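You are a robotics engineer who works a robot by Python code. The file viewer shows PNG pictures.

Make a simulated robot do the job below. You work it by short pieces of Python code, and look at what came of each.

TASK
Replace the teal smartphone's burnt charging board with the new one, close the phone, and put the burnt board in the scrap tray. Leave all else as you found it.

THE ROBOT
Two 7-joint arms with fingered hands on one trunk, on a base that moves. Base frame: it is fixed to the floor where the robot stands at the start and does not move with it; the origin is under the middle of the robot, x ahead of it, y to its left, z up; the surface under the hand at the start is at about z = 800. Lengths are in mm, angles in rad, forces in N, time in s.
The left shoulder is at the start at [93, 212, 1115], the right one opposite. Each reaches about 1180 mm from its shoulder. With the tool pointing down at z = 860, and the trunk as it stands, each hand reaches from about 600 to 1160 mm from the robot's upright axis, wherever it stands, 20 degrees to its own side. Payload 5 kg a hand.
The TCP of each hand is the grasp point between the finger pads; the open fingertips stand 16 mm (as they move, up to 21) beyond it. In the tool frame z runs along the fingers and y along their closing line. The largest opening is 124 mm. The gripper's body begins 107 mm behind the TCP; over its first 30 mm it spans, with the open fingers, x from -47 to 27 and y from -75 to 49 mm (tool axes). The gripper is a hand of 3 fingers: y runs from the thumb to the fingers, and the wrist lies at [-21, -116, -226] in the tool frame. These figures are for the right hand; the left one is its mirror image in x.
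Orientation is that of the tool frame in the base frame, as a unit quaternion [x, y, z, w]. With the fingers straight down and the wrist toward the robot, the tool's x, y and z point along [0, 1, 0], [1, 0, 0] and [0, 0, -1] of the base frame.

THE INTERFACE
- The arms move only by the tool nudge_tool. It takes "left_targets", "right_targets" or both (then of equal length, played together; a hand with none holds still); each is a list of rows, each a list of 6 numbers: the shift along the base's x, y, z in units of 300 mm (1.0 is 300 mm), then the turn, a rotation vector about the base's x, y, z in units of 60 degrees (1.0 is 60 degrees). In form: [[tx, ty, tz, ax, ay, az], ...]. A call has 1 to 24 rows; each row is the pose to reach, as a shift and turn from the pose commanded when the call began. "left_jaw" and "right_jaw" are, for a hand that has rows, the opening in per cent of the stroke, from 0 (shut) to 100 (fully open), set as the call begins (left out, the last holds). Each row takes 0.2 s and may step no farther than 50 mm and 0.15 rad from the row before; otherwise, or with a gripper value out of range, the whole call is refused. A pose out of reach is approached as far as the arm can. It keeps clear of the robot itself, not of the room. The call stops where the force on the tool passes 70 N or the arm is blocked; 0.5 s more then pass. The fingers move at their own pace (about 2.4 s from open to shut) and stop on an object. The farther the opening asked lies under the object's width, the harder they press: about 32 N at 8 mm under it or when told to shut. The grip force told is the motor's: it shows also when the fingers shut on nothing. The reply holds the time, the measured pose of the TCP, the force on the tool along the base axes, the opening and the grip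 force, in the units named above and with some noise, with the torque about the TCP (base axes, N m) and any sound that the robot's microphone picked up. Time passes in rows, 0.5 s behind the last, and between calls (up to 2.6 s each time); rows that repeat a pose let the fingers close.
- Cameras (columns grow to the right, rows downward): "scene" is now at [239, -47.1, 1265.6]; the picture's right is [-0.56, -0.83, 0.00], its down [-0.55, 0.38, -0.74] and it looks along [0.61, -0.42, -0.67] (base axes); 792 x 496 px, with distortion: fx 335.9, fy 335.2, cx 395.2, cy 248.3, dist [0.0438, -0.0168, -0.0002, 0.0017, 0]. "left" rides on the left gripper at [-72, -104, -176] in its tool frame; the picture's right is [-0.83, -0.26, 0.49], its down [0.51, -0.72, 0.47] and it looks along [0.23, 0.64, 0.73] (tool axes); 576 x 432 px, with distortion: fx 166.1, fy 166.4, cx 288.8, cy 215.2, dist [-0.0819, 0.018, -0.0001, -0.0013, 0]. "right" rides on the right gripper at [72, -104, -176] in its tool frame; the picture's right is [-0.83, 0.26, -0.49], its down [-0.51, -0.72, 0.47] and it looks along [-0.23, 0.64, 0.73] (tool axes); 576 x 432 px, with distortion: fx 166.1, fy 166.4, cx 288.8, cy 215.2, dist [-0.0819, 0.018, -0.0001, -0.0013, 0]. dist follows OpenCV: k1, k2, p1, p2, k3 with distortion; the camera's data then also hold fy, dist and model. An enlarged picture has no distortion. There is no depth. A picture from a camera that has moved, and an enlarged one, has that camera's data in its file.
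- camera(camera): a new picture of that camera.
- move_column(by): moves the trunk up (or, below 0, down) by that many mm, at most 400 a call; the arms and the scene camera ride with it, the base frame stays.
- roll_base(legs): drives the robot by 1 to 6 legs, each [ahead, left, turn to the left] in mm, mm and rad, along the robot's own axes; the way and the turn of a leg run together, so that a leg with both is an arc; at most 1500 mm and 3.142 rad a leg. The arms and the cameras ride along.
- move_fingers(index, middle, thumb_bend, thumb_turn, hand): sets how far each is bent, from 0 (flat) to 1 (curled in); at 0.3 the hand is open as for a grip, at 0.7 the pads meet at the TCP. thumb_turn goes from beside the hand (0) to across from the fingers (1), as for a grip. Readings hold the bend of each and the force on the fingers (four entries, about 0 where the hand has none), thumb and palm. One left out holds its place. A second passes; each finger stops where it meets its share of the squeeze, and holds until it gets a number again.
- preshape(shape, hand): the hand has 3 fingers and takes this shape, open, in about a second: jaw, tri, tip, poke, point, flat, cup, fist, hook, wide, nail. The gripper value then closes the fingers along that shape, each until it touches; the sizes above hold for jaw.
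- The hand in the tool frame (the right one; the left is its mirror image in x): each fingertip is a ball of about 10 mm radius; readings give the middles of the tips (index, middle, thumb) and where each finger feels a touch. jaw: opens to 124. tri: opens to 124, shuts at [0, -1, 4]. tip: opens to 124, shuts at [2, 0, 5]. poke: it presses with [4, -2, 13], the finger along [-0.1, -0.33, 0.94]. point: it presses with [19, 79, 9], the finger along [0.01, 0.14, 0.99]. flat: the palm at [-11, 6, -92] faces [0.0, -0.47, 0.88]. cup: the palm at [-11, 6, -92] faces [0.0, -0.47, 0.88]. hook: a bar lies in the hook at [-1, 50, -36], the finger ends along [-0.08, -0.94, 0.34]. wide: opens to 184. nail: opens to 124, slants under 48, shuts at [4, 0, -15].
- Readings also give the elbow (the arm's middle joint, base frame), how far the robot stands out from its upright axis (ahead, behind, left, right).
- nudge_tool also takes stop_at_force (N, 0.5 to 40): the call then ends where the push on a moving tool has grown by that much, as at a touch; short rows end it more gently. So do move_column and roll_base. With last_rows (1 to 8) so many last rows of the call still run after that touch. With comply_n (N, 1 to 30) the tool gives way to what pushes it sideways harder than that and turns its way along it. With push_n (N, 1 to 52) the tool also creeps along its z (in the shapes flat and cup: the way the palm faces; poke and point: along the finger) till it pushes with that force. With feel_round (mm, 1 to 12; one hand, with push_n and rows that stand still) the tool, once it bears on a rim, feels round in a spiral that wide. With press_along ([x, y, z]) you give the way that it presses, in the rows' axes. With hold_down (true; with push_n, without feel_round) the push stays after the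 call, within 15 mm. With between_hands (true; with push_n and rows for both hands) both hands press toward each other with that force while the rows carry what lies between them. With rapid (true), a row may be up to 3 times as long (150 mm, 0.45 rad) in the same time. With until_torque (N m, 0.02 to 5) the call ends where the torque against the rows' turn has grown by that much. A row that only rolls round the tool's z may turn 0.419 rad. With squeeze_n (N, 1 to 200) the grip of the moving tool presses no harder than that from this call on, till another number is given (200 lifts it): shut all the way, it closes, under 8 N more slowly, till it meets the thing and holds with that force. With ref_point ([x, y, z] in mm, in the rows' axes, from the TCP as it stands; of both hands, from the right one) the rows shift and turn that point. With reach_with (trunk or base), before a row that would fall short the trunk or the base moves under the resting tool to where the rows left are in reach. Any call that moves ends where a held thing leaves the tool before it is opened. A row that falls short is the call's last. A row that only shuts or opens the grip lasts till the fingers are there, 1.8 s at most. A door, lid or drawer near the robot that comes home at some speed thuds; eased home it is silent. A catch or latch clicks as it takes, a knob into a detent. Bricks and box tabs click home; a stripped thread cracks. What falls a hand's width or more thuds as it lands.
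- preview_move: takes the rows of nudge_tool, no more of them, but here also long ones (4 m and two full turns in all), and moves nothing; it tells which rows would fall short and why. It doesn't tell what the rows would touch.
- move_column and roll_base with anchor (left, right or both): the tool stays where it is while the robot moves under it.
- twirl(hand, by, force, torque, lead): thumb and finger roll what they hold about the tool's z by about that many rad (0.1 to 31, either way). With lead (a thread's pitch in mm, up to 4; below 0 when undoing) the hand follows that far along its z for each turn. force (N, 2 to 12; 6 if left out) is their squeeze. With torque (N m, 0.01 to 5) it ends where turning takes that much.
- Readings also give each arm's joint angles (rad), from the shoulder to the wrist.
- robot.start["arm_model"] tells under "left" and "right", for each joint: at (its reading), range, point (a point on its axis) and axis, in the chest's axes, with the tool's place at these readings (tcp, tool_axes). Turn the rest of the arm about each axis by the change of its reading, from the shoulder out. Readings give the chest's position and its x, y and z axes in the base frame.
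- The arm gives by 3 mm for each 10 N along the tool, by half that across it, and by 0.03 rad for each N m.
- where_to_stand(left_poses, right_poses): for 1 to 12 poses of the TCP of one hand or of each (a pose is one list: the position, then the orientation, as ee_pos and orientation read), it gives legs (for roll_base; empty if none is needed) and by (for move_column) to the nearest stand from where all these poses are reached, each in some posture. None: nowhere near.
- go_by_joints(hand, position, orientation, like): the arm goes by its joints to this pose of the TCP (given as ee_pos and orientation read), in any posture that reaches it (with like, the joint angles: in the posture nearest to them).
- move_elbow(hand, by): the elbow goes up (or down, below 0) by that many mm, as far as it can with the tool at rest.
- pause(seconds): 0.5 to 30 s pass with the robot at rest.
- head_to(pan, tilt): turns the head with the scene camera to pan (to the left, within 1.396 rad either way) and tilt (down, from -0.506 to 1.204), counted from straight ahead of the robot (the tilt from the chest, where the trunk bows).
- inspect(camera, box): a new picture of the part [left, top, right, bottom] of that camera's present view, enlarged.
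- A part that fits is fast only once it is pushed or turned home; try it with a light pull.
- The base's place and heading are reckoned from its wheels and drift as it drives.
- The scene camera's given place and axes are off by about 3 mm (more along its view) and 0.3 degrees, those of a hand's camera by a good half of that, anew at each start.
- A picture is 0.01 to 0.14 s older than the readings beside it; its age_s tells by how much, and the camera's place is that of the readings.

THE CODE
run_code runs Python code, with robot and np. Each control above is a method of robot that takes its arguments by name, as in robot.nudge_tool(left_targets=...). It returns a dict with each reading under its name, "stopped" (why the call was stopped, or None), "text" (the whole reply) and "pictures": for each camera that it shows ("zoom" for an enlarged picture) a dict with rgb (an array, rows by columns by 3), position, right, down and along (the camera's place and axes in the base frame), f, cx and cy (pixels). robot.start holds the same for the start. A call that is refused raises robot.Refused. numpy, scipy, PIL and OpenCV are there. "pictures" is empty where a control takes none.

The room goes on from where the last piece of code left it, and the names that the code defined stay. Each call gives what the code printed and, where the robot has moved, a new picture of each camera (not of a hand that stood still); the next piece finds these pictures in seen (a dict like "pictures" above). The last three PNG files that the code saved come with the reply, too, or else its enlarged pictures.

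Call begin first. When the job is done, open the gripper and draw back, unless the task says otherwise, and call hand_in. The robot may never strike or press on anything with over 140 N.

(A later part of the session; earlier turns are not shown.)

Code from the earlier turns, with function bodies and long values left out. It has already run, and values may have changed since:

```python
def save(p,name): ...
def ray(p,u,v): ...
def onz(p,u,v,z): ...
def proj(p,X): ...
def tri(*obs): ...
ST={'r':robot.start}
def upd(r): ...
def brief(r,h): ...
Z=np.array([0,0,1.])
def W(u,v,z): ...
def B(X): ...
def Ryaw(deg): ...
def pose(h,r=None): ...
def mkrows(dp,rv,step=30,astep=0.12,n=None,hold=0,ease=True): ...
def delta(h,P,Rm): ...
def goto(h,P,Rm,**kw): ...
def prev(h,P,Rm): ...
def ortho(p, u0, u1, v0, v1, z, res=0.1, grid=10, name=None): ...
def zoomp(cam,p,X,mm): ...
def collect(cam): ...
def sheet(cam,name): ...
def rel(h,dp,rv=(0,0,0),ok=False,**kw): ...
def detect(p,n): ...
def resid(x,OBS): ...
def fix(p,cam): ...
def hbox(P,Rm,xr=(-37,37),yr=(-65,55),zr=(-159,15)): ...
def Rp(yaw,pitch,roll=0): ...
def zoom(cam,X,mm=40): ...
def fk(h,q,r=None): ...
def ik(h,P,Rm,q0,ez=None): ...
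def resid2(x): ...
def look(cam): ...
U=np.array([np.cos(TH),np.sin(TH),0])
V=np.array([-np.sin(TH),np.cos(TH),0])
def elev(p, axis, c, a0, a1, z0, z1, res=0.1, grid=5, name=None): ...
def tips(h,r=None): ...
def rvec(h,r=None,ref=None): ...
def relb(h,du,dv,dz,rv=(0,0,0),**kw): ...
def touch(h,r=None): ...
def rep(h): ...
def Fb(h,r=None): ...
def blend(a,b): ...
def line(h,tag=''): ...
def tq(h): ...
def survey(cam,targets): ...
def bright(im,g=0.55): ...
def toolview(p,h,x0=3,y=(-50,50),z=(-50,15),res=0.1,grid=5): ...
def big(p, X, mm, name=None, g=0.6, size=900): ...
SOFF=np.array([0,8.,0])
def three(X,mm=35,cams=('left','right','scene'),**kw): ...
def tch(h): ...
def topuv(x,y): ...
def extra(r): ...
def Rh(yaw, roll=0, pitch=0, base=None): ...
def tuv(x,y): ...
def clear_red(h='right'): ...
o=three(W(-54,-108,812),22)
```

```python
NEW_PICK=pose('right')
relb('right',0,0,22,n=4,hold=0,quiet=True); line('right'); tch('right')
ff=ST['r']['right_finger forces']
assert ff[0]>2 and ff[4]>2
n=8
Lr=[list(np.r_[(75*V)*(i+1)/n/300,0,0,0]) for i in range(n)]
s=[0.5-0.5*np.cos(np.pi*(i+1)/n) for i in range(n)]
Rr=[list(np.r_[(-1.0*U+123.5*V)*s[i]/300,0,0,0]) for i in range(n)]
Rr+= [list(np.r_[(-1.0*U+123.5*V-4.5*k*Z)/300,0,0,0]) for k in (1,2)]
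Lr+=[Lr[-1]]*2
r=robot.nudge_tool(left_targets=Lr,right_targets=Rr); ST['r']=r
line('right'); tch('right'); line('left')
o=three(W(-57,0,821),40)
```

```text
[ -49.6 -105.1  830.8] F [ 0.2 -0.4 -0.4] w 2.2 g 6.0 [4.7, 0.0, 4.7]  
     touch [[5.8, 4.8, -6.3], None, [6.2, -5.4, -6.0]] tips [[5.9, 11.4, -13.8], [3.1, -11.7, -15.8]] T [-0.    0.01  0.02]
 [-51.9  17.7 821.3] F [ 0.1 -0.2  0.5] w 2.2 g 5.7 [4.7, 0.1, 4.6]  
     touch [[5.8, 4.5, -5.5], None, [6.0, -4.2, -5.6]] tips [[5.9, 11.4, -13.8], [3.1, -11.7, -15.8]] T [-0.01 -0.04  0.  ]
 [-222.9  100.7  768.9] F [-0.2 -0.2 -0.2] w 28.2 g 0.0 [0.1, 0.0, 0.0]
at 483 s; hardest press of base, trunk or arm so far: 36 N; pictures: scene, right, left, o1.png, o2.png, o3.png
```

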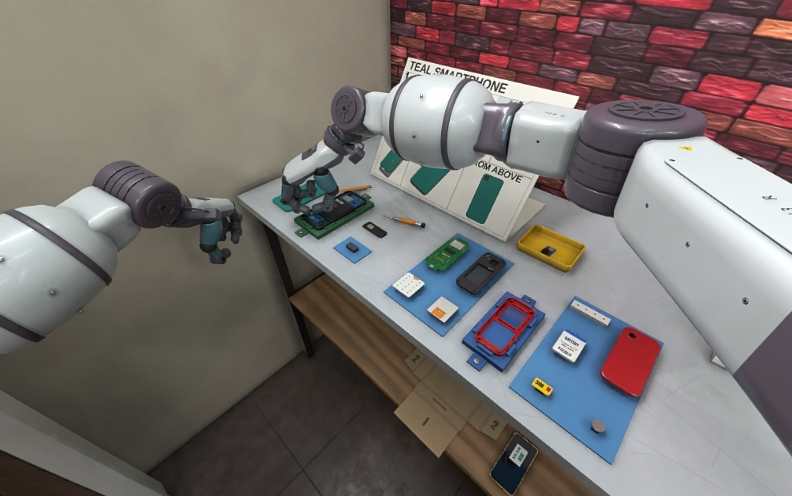

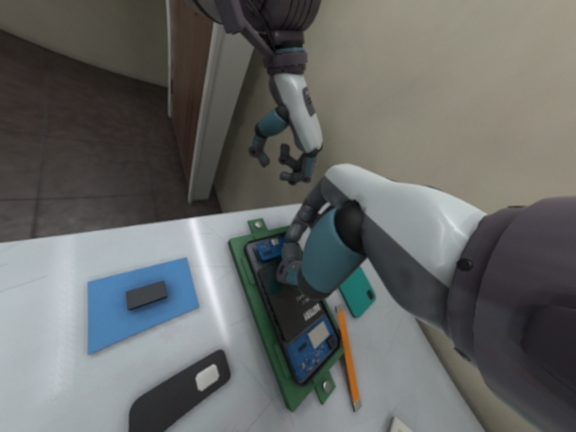

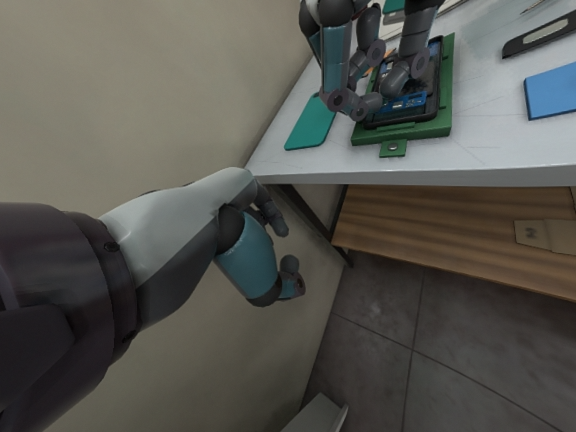

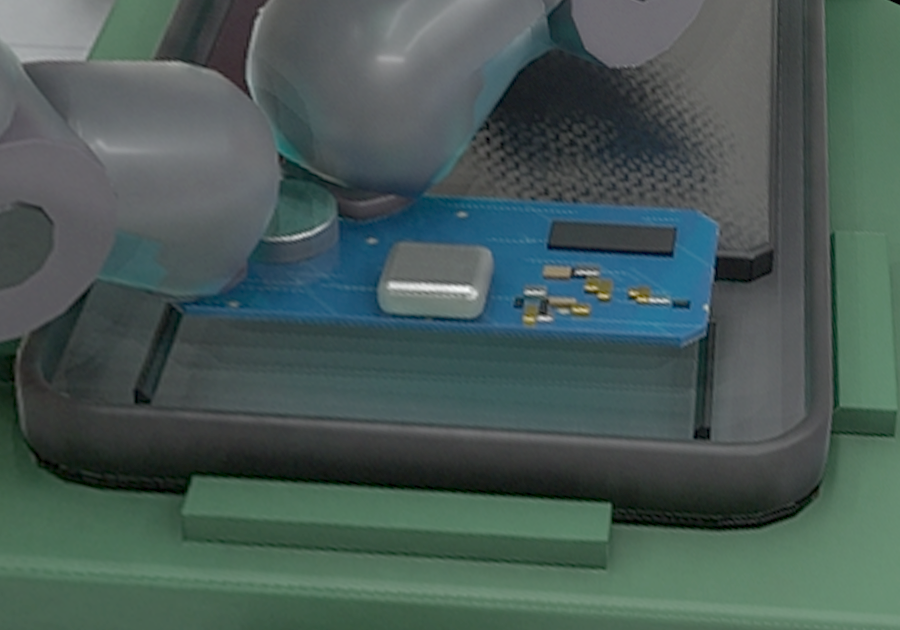

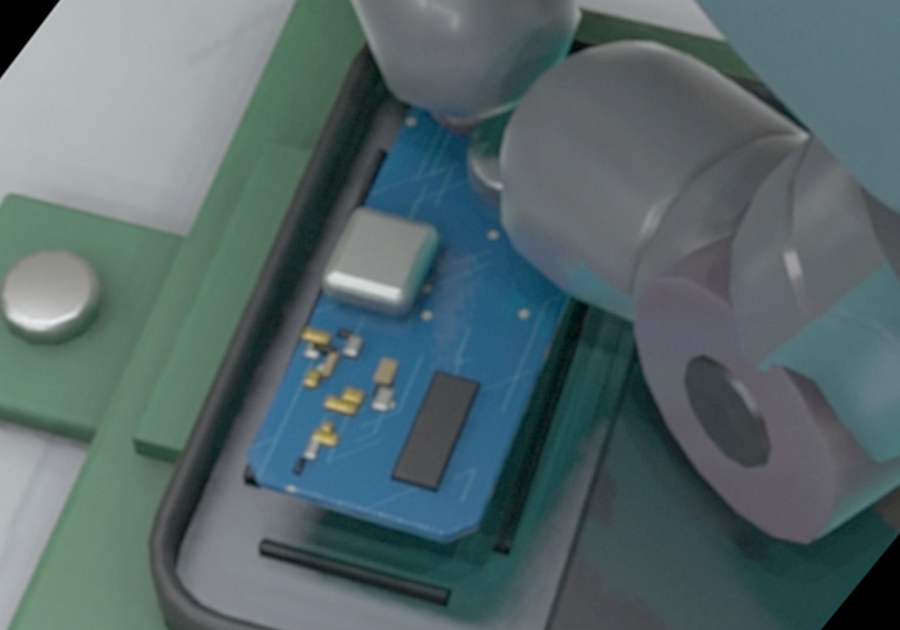

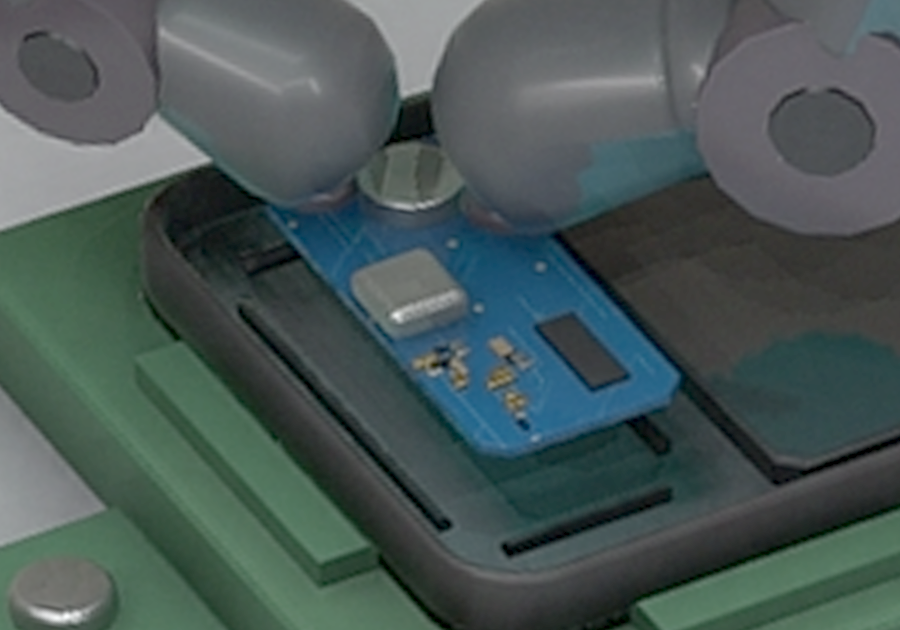

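```python
def T3(name,l=None,r=None,s=None,o_=None):
    oo=o_ or o
    obs=[(oo[c],*p) for c,p in (('left',l),('right',r),('scene',s)) if p is not None]
    X,e=tri(*obs); print(name,B(X).round(2),e); return B(X)
vA=T3('via front-left',(233,303),(411,121),(293,224))
vB=T3('via mid',(372,241),(493,235),(453,243))
vC=T3('via back',(461,214),(524,314),(541,267))
vD=T3('via right',(706,308),(291,488),(534,437))
T3('sock fl',(549,243),(436,372),(535,322));T3('sock bl',(553,221),(480,382),(570,312));T3('sock br',(677,227),(437,487),(626,375));T3('sock fr',(675,248),(393,477),(590,386))
T3('c front',(683,338),(249,457),(478,446));T3('c right-f',(710,325),(260,481),(508,453));T3('c right-b',(718,222),(445,536),(674,398));T3('c back',(698,210),(478,527),(681,376))
T3('rib R front',(702,430),(262,546),(506,547));T3('rib R back',(712,322),(447,594),(668,492))
T3('rib F left',None,(383,153),(240,305));T3('rib F right',None,(248,475),(447,522));T3('rib B right',None,(502,546),(665,446));T3('rib L front',(141,394),None,(247,262))
o1=o
for i,c in enumerate(('left','right','scene')): big(o[c+'_raw'],W(-57,-14,822)-(SOFF[0]*U+SOFF[1]*V if c=='scene' else 0),20,name=f'o{i+1}.png')
```

```text
via front-left [-63.65  15.89 823.18] [2.94, 3.13, 5.2]
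via mid [-52.72   5.44 823.55] [2.81, 3.05, 4.94]
via back [-47.73  -2.   823.78] [2.85, 3.0, 4.85]
via right [-61.23 -24.45 824.07] [2.51, 2.98, 4.41]
sock fl [-53.1  -10.37 824.66] [2.68, 2.93, 4.58]
sock bl [-49.34 -10.33 824.58] [2.7, 2.92, 4.63]
sock br [-49.82 -21.35 824.89] [2.64, 2.85, 4.46]
sock fr [-53.53 -21.4  824.98] [2.66, 2.8, 4.39]
c front [-65.7  -22.6  823.72] [2.49, 2.99, 4.47]
c right-f [-63.96 -24.78 823.94] [2.54, 3.09, 4.6]
c right-b [-47.62 -25.22 824.24] [2.87, 3.13, 4.78]
c back [-45.49 -23.31 824.24] [2.78, 2.82, 4.4]
rib R front [-64.25 -24.85 813.3 ] [2.62, 3.02, 4.4]
rib R back [-47.68 -25.02 813.57] [2.69, 3.06, 4.56]
rib F left [-68.13  16.14 814.28] [3.86, 3.86]
rib F right [-68.08 -20.86 813.85] [3.94, 3.94]
rib B right [-45.09 -19.87 812.38] [3.6, 3.6]
rib L front [-57.83  27.59 807.87] [2.75, 2.75]
at 483 s; hardest press of base, trunk or arm so far: 36 N; pictures: o1.png, o2.png, o3.png
```

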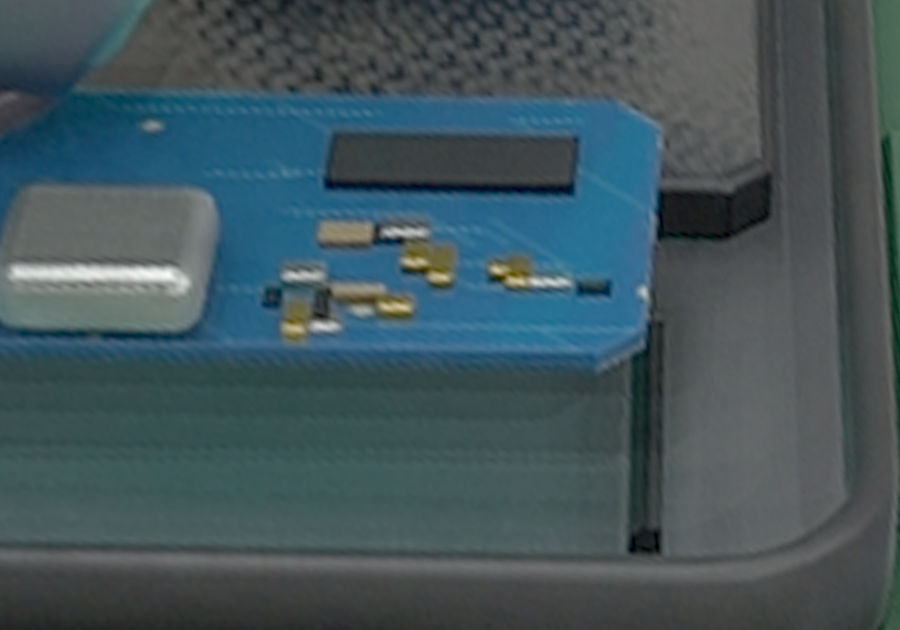

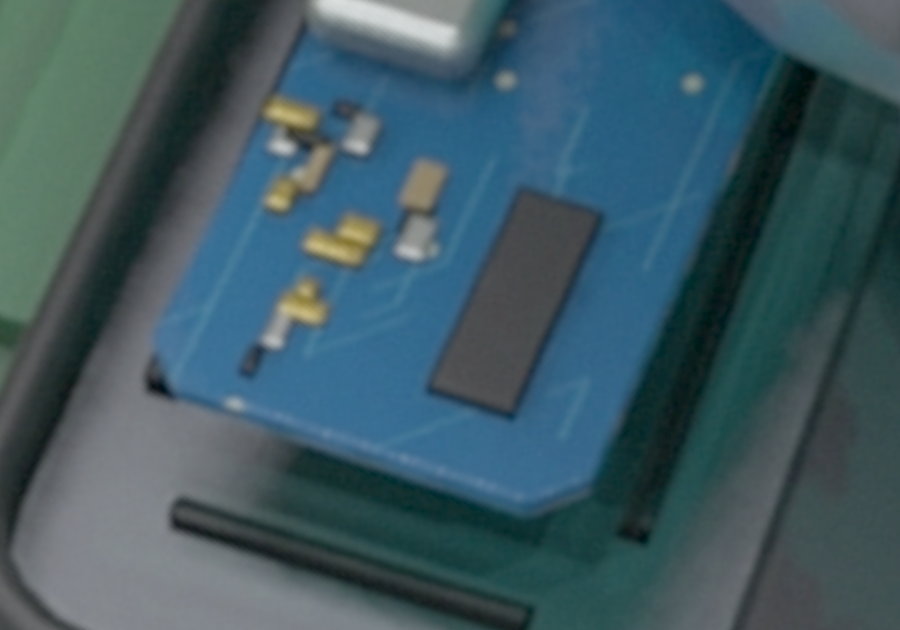

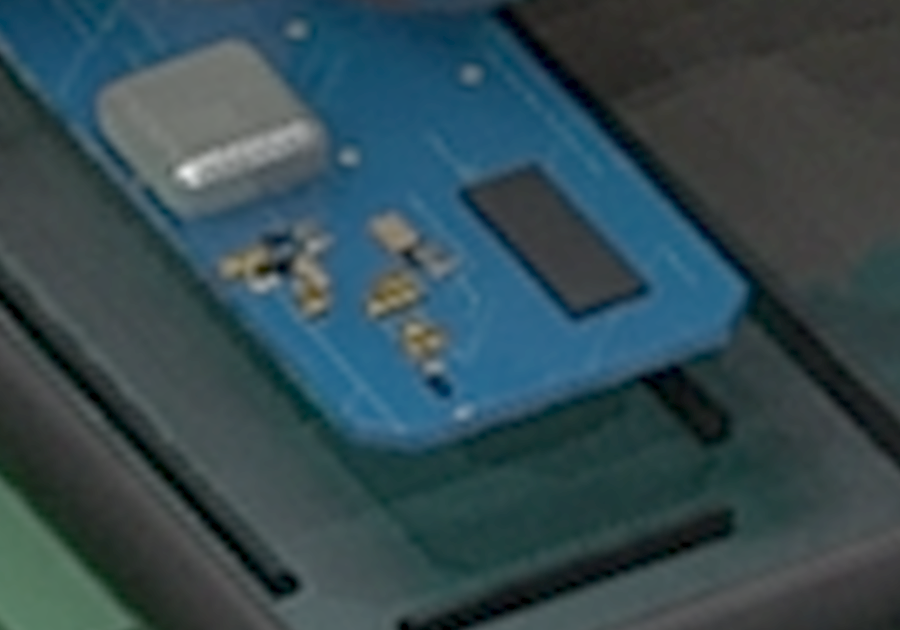

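```python
relb('right',-1.2,1.25,-6,rv=(1.2,0,1.3),n=3,hold=1,quiet=True); line('right'); tch('right')
o=three(W(-57,-5,818),30)
```

```text
[-51.1  20.  815. ] F [ 0.2 -0.4  0.5] w 2.2 g 6.1 [4.8, 0.0, 4.6]  
     touch [[5.5, 4.2, -6.0], None, [5.5, -4.9, -6.2]] tips [[5.9, 11.4, -13.8], [3.1, -11.7, -15.8]] T [-0.02 -0.01  0.  ]
at 484 s; hardest press of base, trunk or arm so far: 36 N; pictures: scene, right, o1.png, o2.png, o3.png
```

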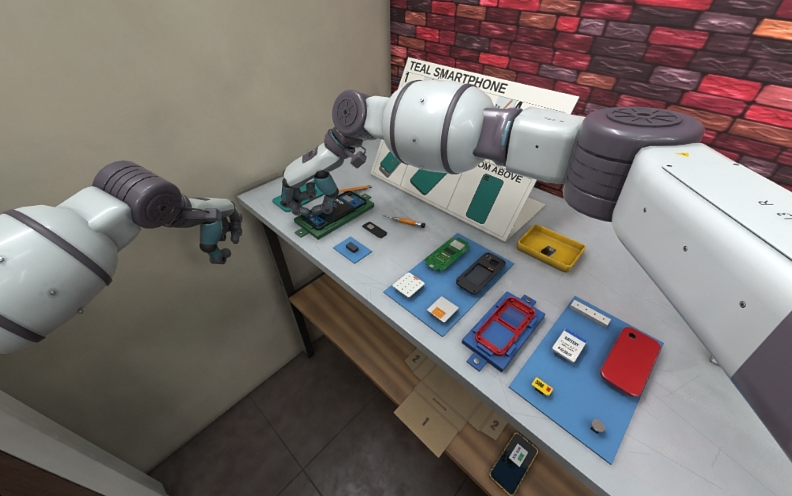

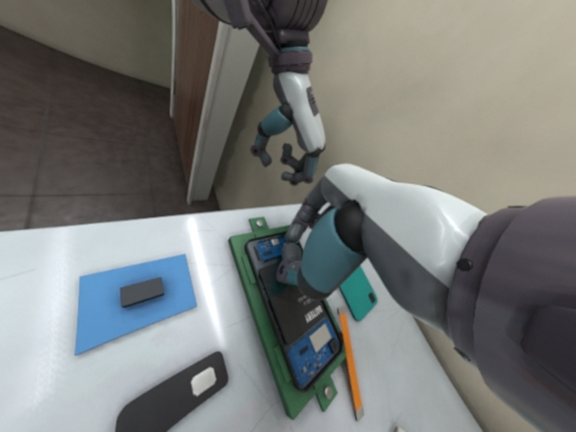

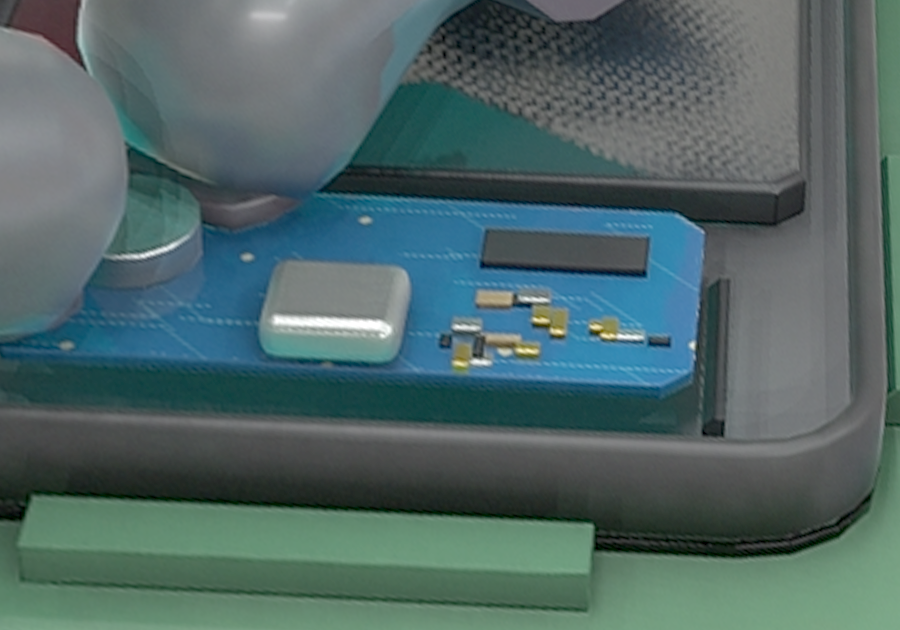

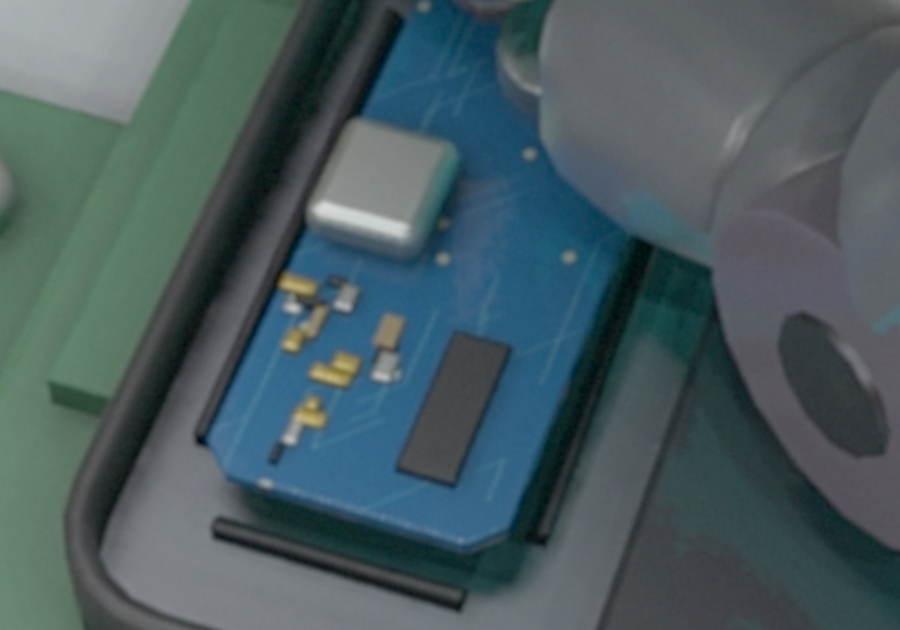

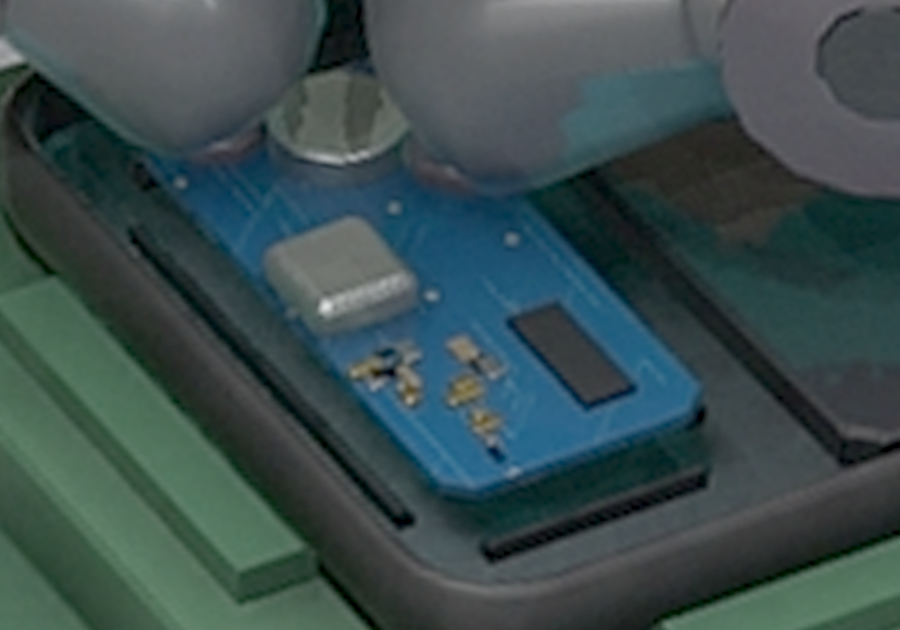

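```python
def align(o,l,r,s):
    # shift scene and right camera so that the rays of one feature meet those of the left one
    X,e=tri((o['left'],*l),(o['right'],*r))
    oo={}
    for c,p in (('left',l),('right',r),('scene',s)):
        q=dict(o[c]); O,d=ray(q,*p); off=(X-O)-d*((X-O)@d); q['position']=O+off; oo[c]=q
    return oo
oa=align(o,(365,220),(569,257),(511,239))
K=dict(o_=oa)
T3('via front-left',(66,345),(423,6),(181,183),**K);T3('via mid',(247,258),(530,154),(394,208),**K);T3('via back',(365,220),(569,257),(511,239),**K);T3('via right',(693,345),(265,484),(514,471),**K)
T3('sock fl',(482,261),(456,331),(508,318),**K);T3('sock bl',(486,229),(511,346),(556,301),**K);T3('sock br',(649,236),(453,483),(636,385),**K);T3('sock fr',(646,268),(398,466),(587,402),**K)
T3('c front',(659,386),(213,449),(440,487),**K);T3('c right-f',(691,370),(228,478),(479,492),**K);T3('c right-b',(705,229),(466,547),(691,412),**K);T3('c back',(679,213),(509,533),(700,385),**K)
T3('rib R front',(717,424),(216,524),(486,546),**K);T3('rib R back',(724,280),(462,595),(703,470),**K)
T3('rib F left',None,(396,12),(136,232),**K);T3('rib F right',None,(201,433),(407,516),**K);T3('rib B right',None,(538,534),(699,410),**K)
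for c in ('right','scene','left'): print(c,B(oa[c]['position']).round(0))
ortho(oa['right'],-80,-35,-35,25,818,res=15,grid=5,name='o1.png'); ortho(oa['scene'],-80,-35,-35,25,818,res=15,grid=5,name='o2.png') if False else None
```

```text
via front-left [-66.55  18.46 820.24] [0.14, 0.26, 0.35]
via mid [-55.42   8.31 820.43] [0.05, 0.13, 0.15]
via back [-50.36   0.92 820.64] [0.0, 0.0, 0.0]
via right [-63.3  -21.77 820.57] [0.19, 0.24, 0.33]
sock fl [-55.46  -7.42 821.15] [0.11, 0.02, 0.13]
sock bl [-51.7   -7.42 821.24] [0.04, 0.04, 0.07]
sock br [-51.92 -18.43 821.42] [0.05, 0.16, 0.15]
sock fr [-55.65 -18.34 821.3 ] [0.09, 0.13, 0.19]
c front [-67.63 -19.87 819.88] [0.2, 0.37, 0.2]
c right-f [-65.85 -21.8  820.08] [0.14, 0.28, 0.16]
c right-b [-49.81 -22.17 820.82] [0.05, 0.23, 0.2]
c back [-47.75 -20.24 820.82] [0.1, 0.38, 0.44]
rib R front [-66.32 -23.46 816.61] [0.21, 0.21, 0.35]
rib R back [-49.66 -23.52 816.81] [0.1, 0.12, 0.19]
rib F left [-69.28  19.9  816.48] [0.47, 0.47]
rib F right [-69.41 -18.09 817.25] [0.15, 0.15]
rib B right [-46.47 -17.69 816.83] [0.16, 0.16]
right [ -20. -111.  984.]
scene [-368. -545. 1288.]
left [-252.  -22.  946.]
at 484 s; hardest press of base, trunk or arm so far: 36 N; pictures: none, as the robot has not moved
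```

```python
relb('right',-0.8,-0.3,-2.3,rv=(0,0,0.9),n=2,hold=1,quiet=True); line('right'); tch('right')
o=three(W(-57,-5,818),30)
```

```text
[-52.2  19.1 813.1] F [-0.3 -0.5 -0.2] w 2.2 g 6.2 [4.6, 0.1, 4.6]  
     touch [[6.1, 4.9, -5.8], None, [6.0, -4.2, -6.0]] tips [[5.9, 11.4, -13.8], [3.1, -11.7, -15.8]] T [ 0.01 -0.01  0.  ]
at 485 s; hardest press of base, trunk or arm so far: 36 N; pictures: scene, o1.png, o2.png, o3.png
```

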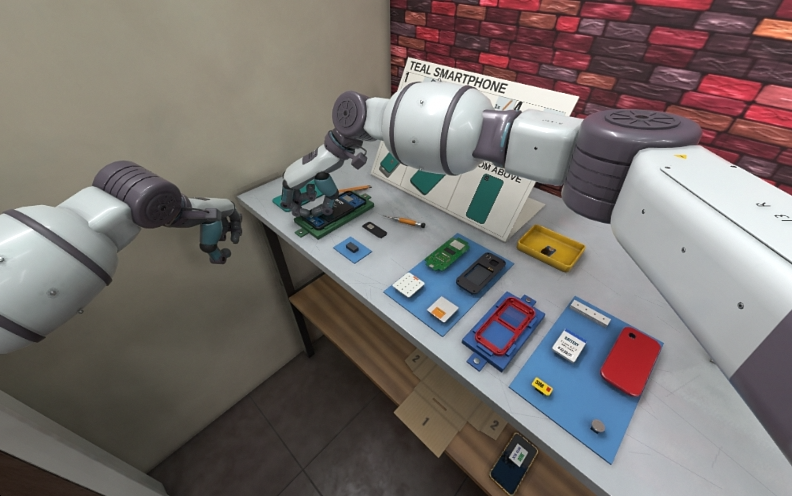

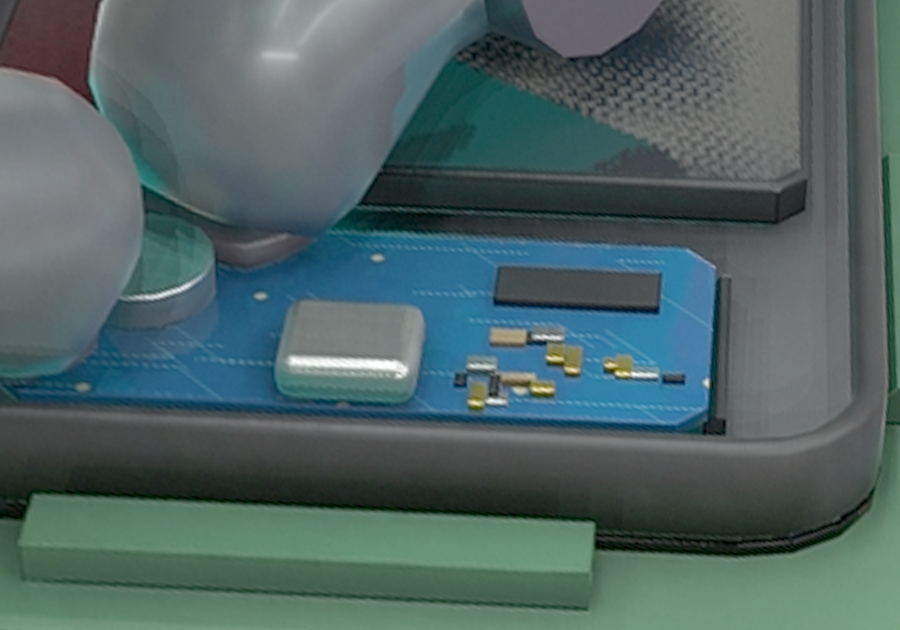

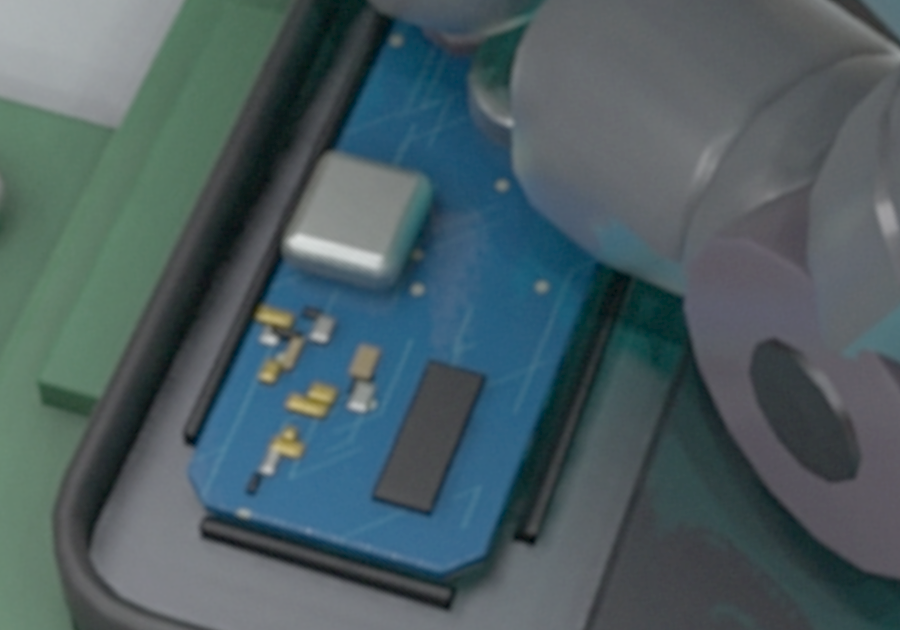

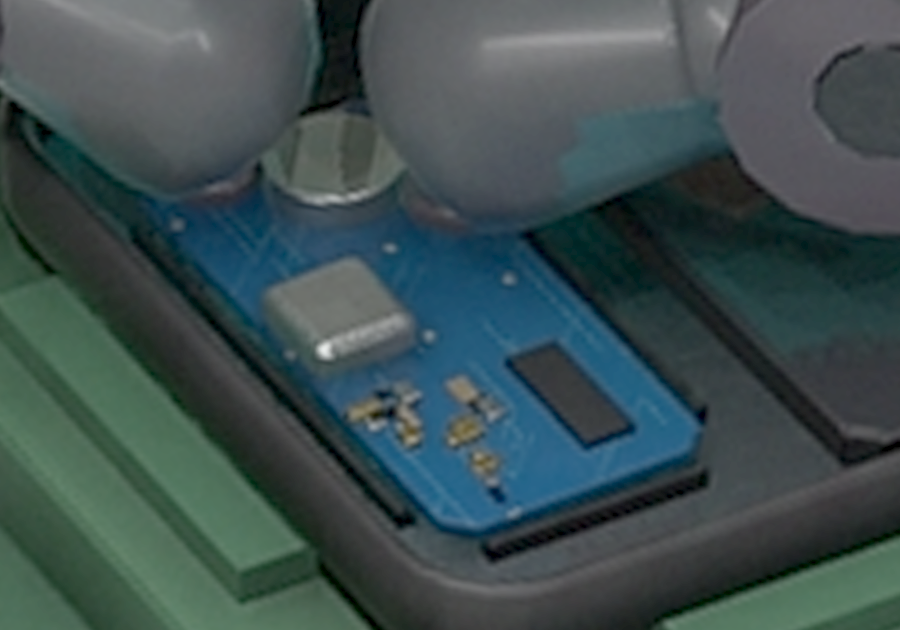

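```python
oa=align(o,(377,258),(542,287),(509,279))
K=dict(o_=oa)
T3('via front-left',(83,387),(396,40),(177,226),**K);T3('via mid',(261,296),(502,186),(390,247),**K);T3('via back',(377,258),(542,287),(509,279),**K);T3('via right',(707,383),(244,513),(514,513),**K)
T3('sock fl',(495,299),(431,361),(506,359),**K);T3('sock bl',(499,267),(486,376),(554,341),**K);T3('sock br',(661,272),(431,513),(634,426),**K);T3('sock fr',(659,305),(375,497),(586,443),**K)
T3('c front',(675,425),(190,478),(439,527),**K);T3('c right-f',(706,409),(206,507),(478,532),**K);T3('c right-b',(716,266),(443,574),(691,452),**K);T3('c back',(690,250),(485,560),(699,426),**K)
T3('rib R front',(717,423),(206,523),(486,545),**K);T3('rib R back',(725,279),(451,594),(703,470),**K)
T3('rib F right',None,(191,433),(407,516),**K);T3('rib B right',None,(527,533),(701,409),**K)
for i,c in enumerate(('left','right','scene')):
    z=zoom(c,W(-57,-20,818)-(SOFF[0]*U+SOFF[1]*V if c=='scene' else 0),mm=18)
    big(z,W(-57,-20,818)-(SOFF[0]*U+SOFF[1]*V if c=='scene' else 0),15,name=f'o{i+1}.png')
```

```text
via front-left [-68.09  17.13 817.92] [0.06, 0.26, 0.29]
via mid [-56.9    7.09 818.26] [0.04, 0.04, 0.05]
via back [-51.71  -0.18 818.34] [0.0, 0.0, 0.0]
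via right [-64.42 -22.88 818.23] [0.13, 0.15, 0.24]
sock fl [-56.75  -8.55 818.84] [0.09, 0.04, 0.09]
sock bl [-52.97  -8.53 818.93] [0.07, 0.07, 0.11]
sock br [-53.05 -19.49 819.06] [0.06, 0.23, 0.23]
sock fr [-56.81 -19.47 818.97] [0.04, 0.2, 0.22]
c front [-68.89 -21.08 817.7 ] [0.1, 0.31, 0.25]
c right-f [-67.05 -22.95 817.84] [0.03, 0.24, 0.21]
c right-b [-50.94 -23.16 818.48] [0.01, 0.18, 0.17]
c back [-48.94 -21.24 818.45] [0.11, 0.34, 0.41]
rib R front [-66.88 -23.6  816.9 ] [0.18, 0.21, 0.33]
rib R back [-50.3  -23.73 817.11] [0.09, 0.14, 0.19]
rib F right [-69.98 -18.13 817.34] [0.14, 0.14]
rib B right [-47.06 -17.93 817.17] [0.13, 0.13]
at 485 s; hardest press of base, trunk or arm so far: 36 N; pictures: o1.png, o2.png, o3.png
```

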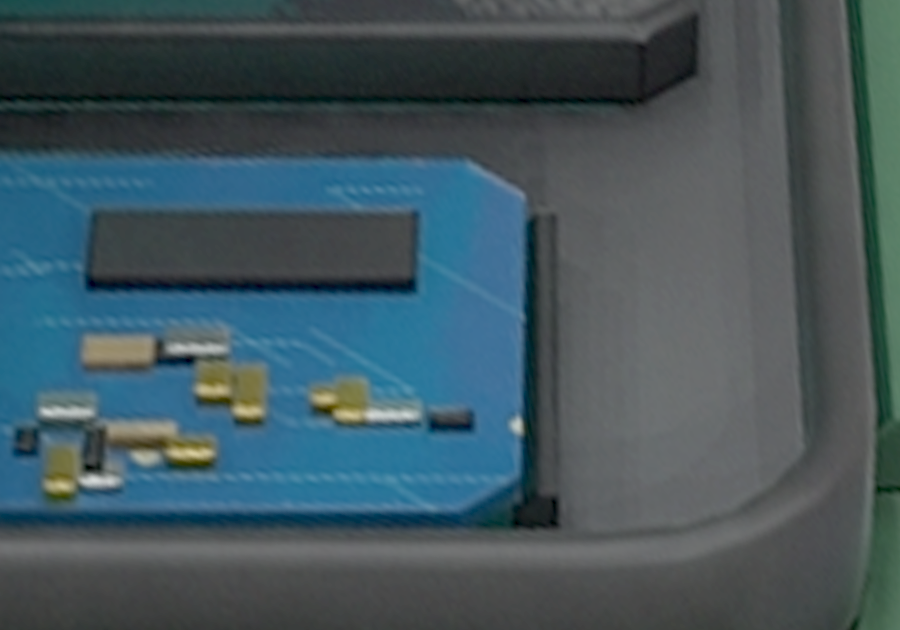

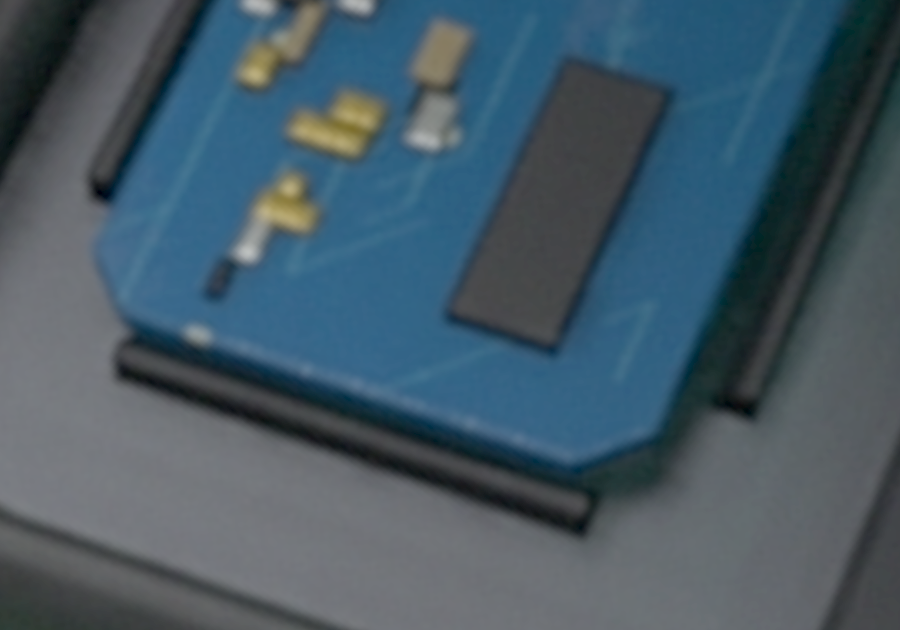

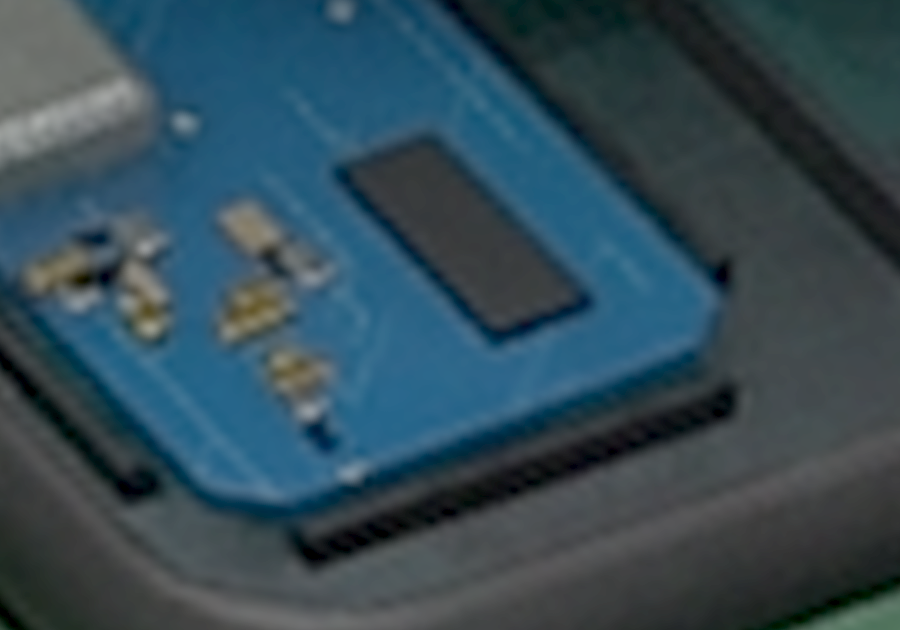

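```python
relb('right',0.35,0.4,0,n=1,hold=1,quiet=True); line('right')
relb('right',0,0,-1.6,n=2,hold=1,quiet=True); line('right'); tch('right')
o=three(W(-57,-5,818),30)
```

```text
[-52.3  19.2 813.2] F [-0.9  0.7 -0.3] w 2.2 g 6.1 [4.7, 0.0, 4.6]  
 [-52.2  19.3 812.9] F [ 0.1 -1.4  3.4] w 1.2 g 5.8 [5.7, 0.1, 8.8]  
     touch [[4.7, 5.7, -4.6], None, [2.3, -8.3, -6.3]] tips [[5.9, 11.4, -13.8], [1.6, -12.3, -16.3]] T [-0.03 -0.05 -0.03]
at 486 s; hardest press of base, trunk or arm so far: 36 N; pictures: scene, o1.png, o2.png, o3.png
```

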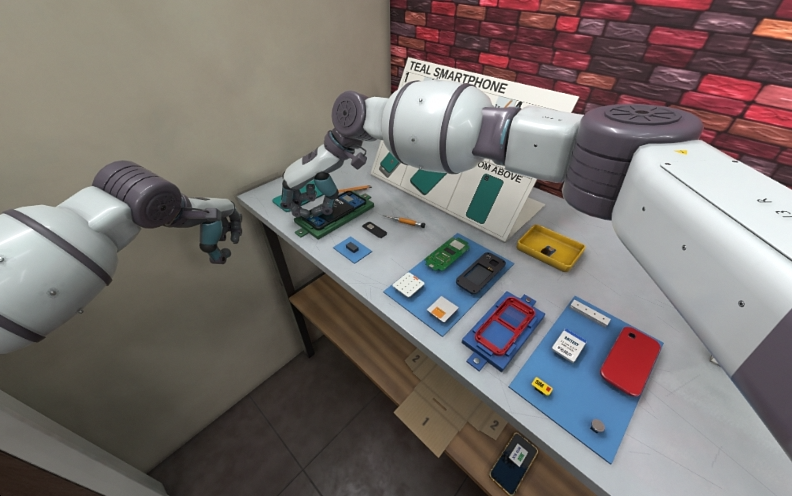

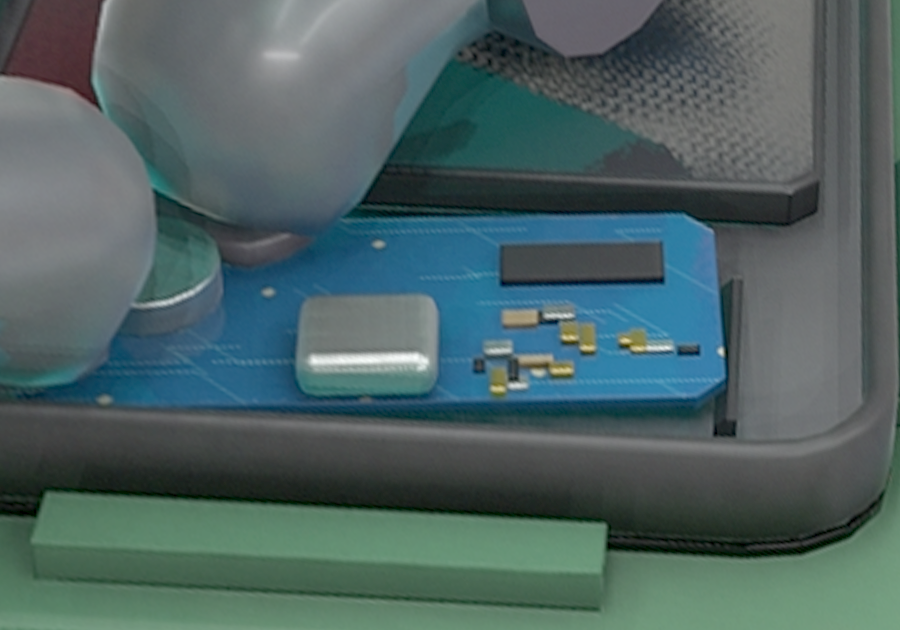

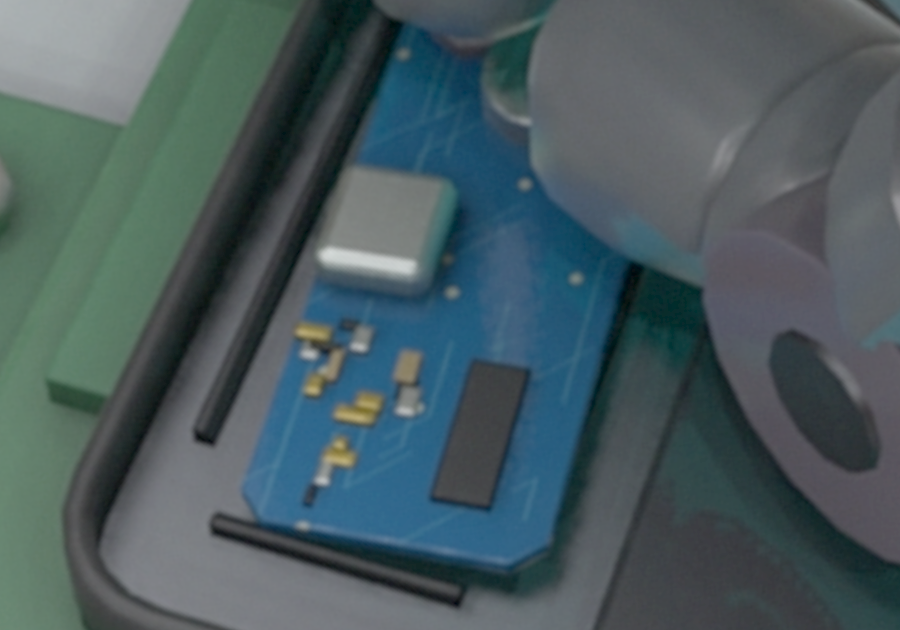

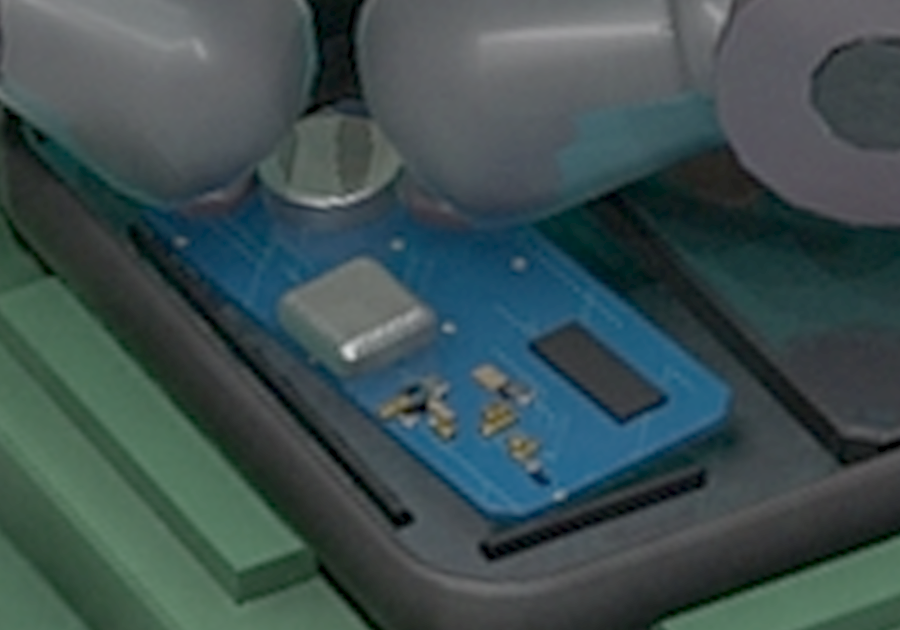

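```python
relb('right',0,0,1.8,n=2,hold=1,quiet=True); line('right'); tch('right')
o=three(W(-57,-5,818),30)
```

```text
[-52.3  19.4 813.2] F [-1.  -0.2  1.8] w 1.0 g 6.1 [5.4, 0.0, 7.0]  
     touch [[5.3, 4.3, -4.7], None, [4.0, -7.4, -6.4]] tips [[5.9, 11.4, -13.8], [1.6, -12.3, -16.3]] T [-0.04 -0.02 -0.02]
at 487 s; hardest press of base, trunk or arm so far: 36 N; pictures: scene, o1.png, o2.png, o3.png
```

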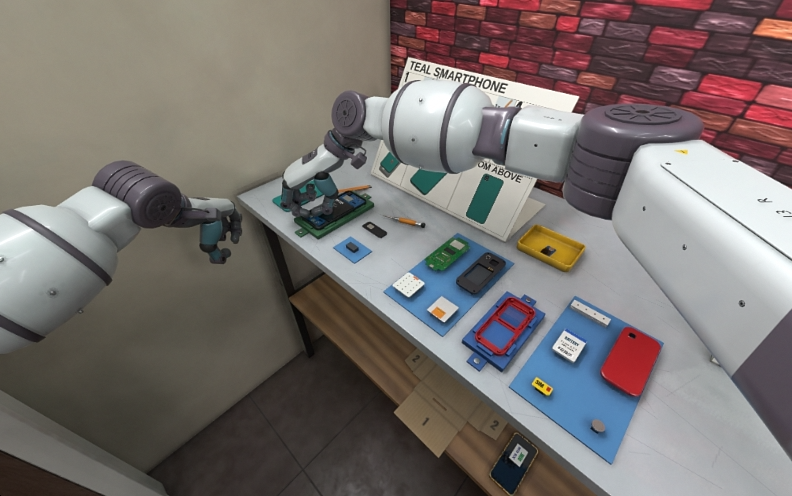

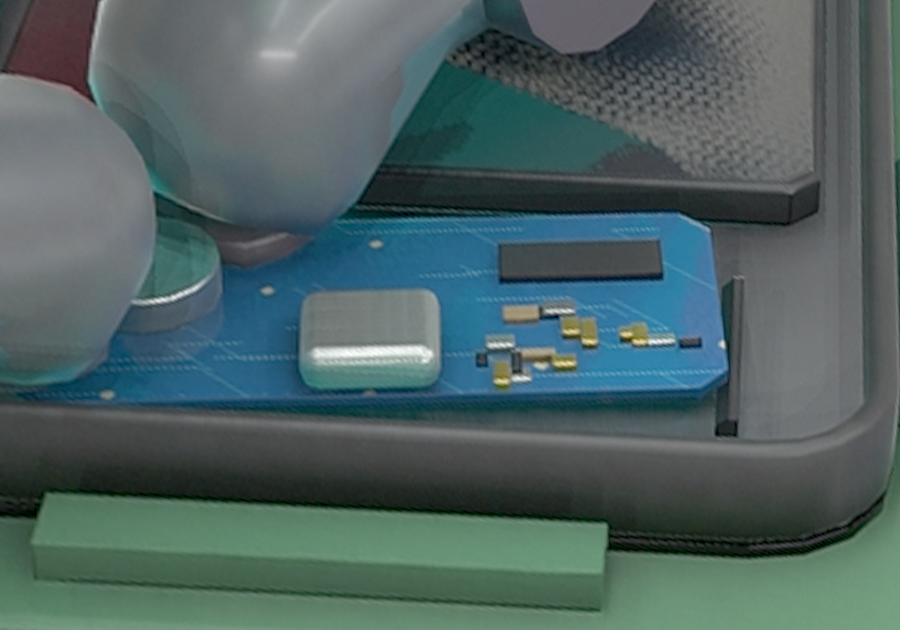

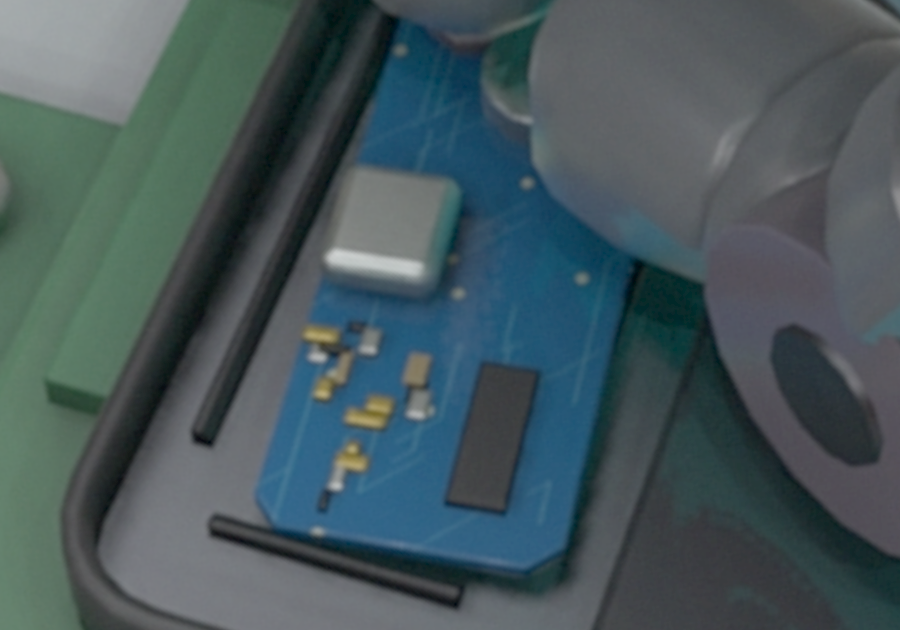

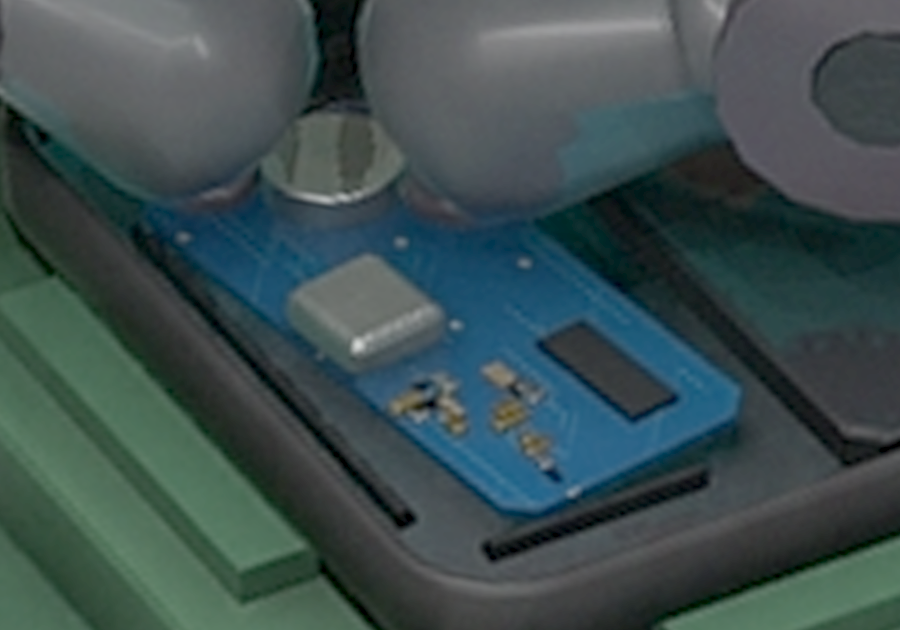

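```python
relb('right',0,0,4,n=2,hold=1,quiet=True); line('right'); tch('right')
o=three(W(-57,-5,818),30)
```

```text
[-51.5  19.  817.6] F [-1.   0.1 -1.1] w 0.3 g 6.1 [5.0, 0.0, 5.0]  
     touch [[4.9, 4.8, -5.2], None, [5.4, -4.2, -5.3]] tips [[5.9, 11.4, -13.8], [1.6, -12.3, -16.3]] T [-0.01 -0.02  0.04]
at 488 s; hardest press of base, trunk or arm so far: 36 N; pictures: scene, right, o1.png, o2.png, o3.png
```

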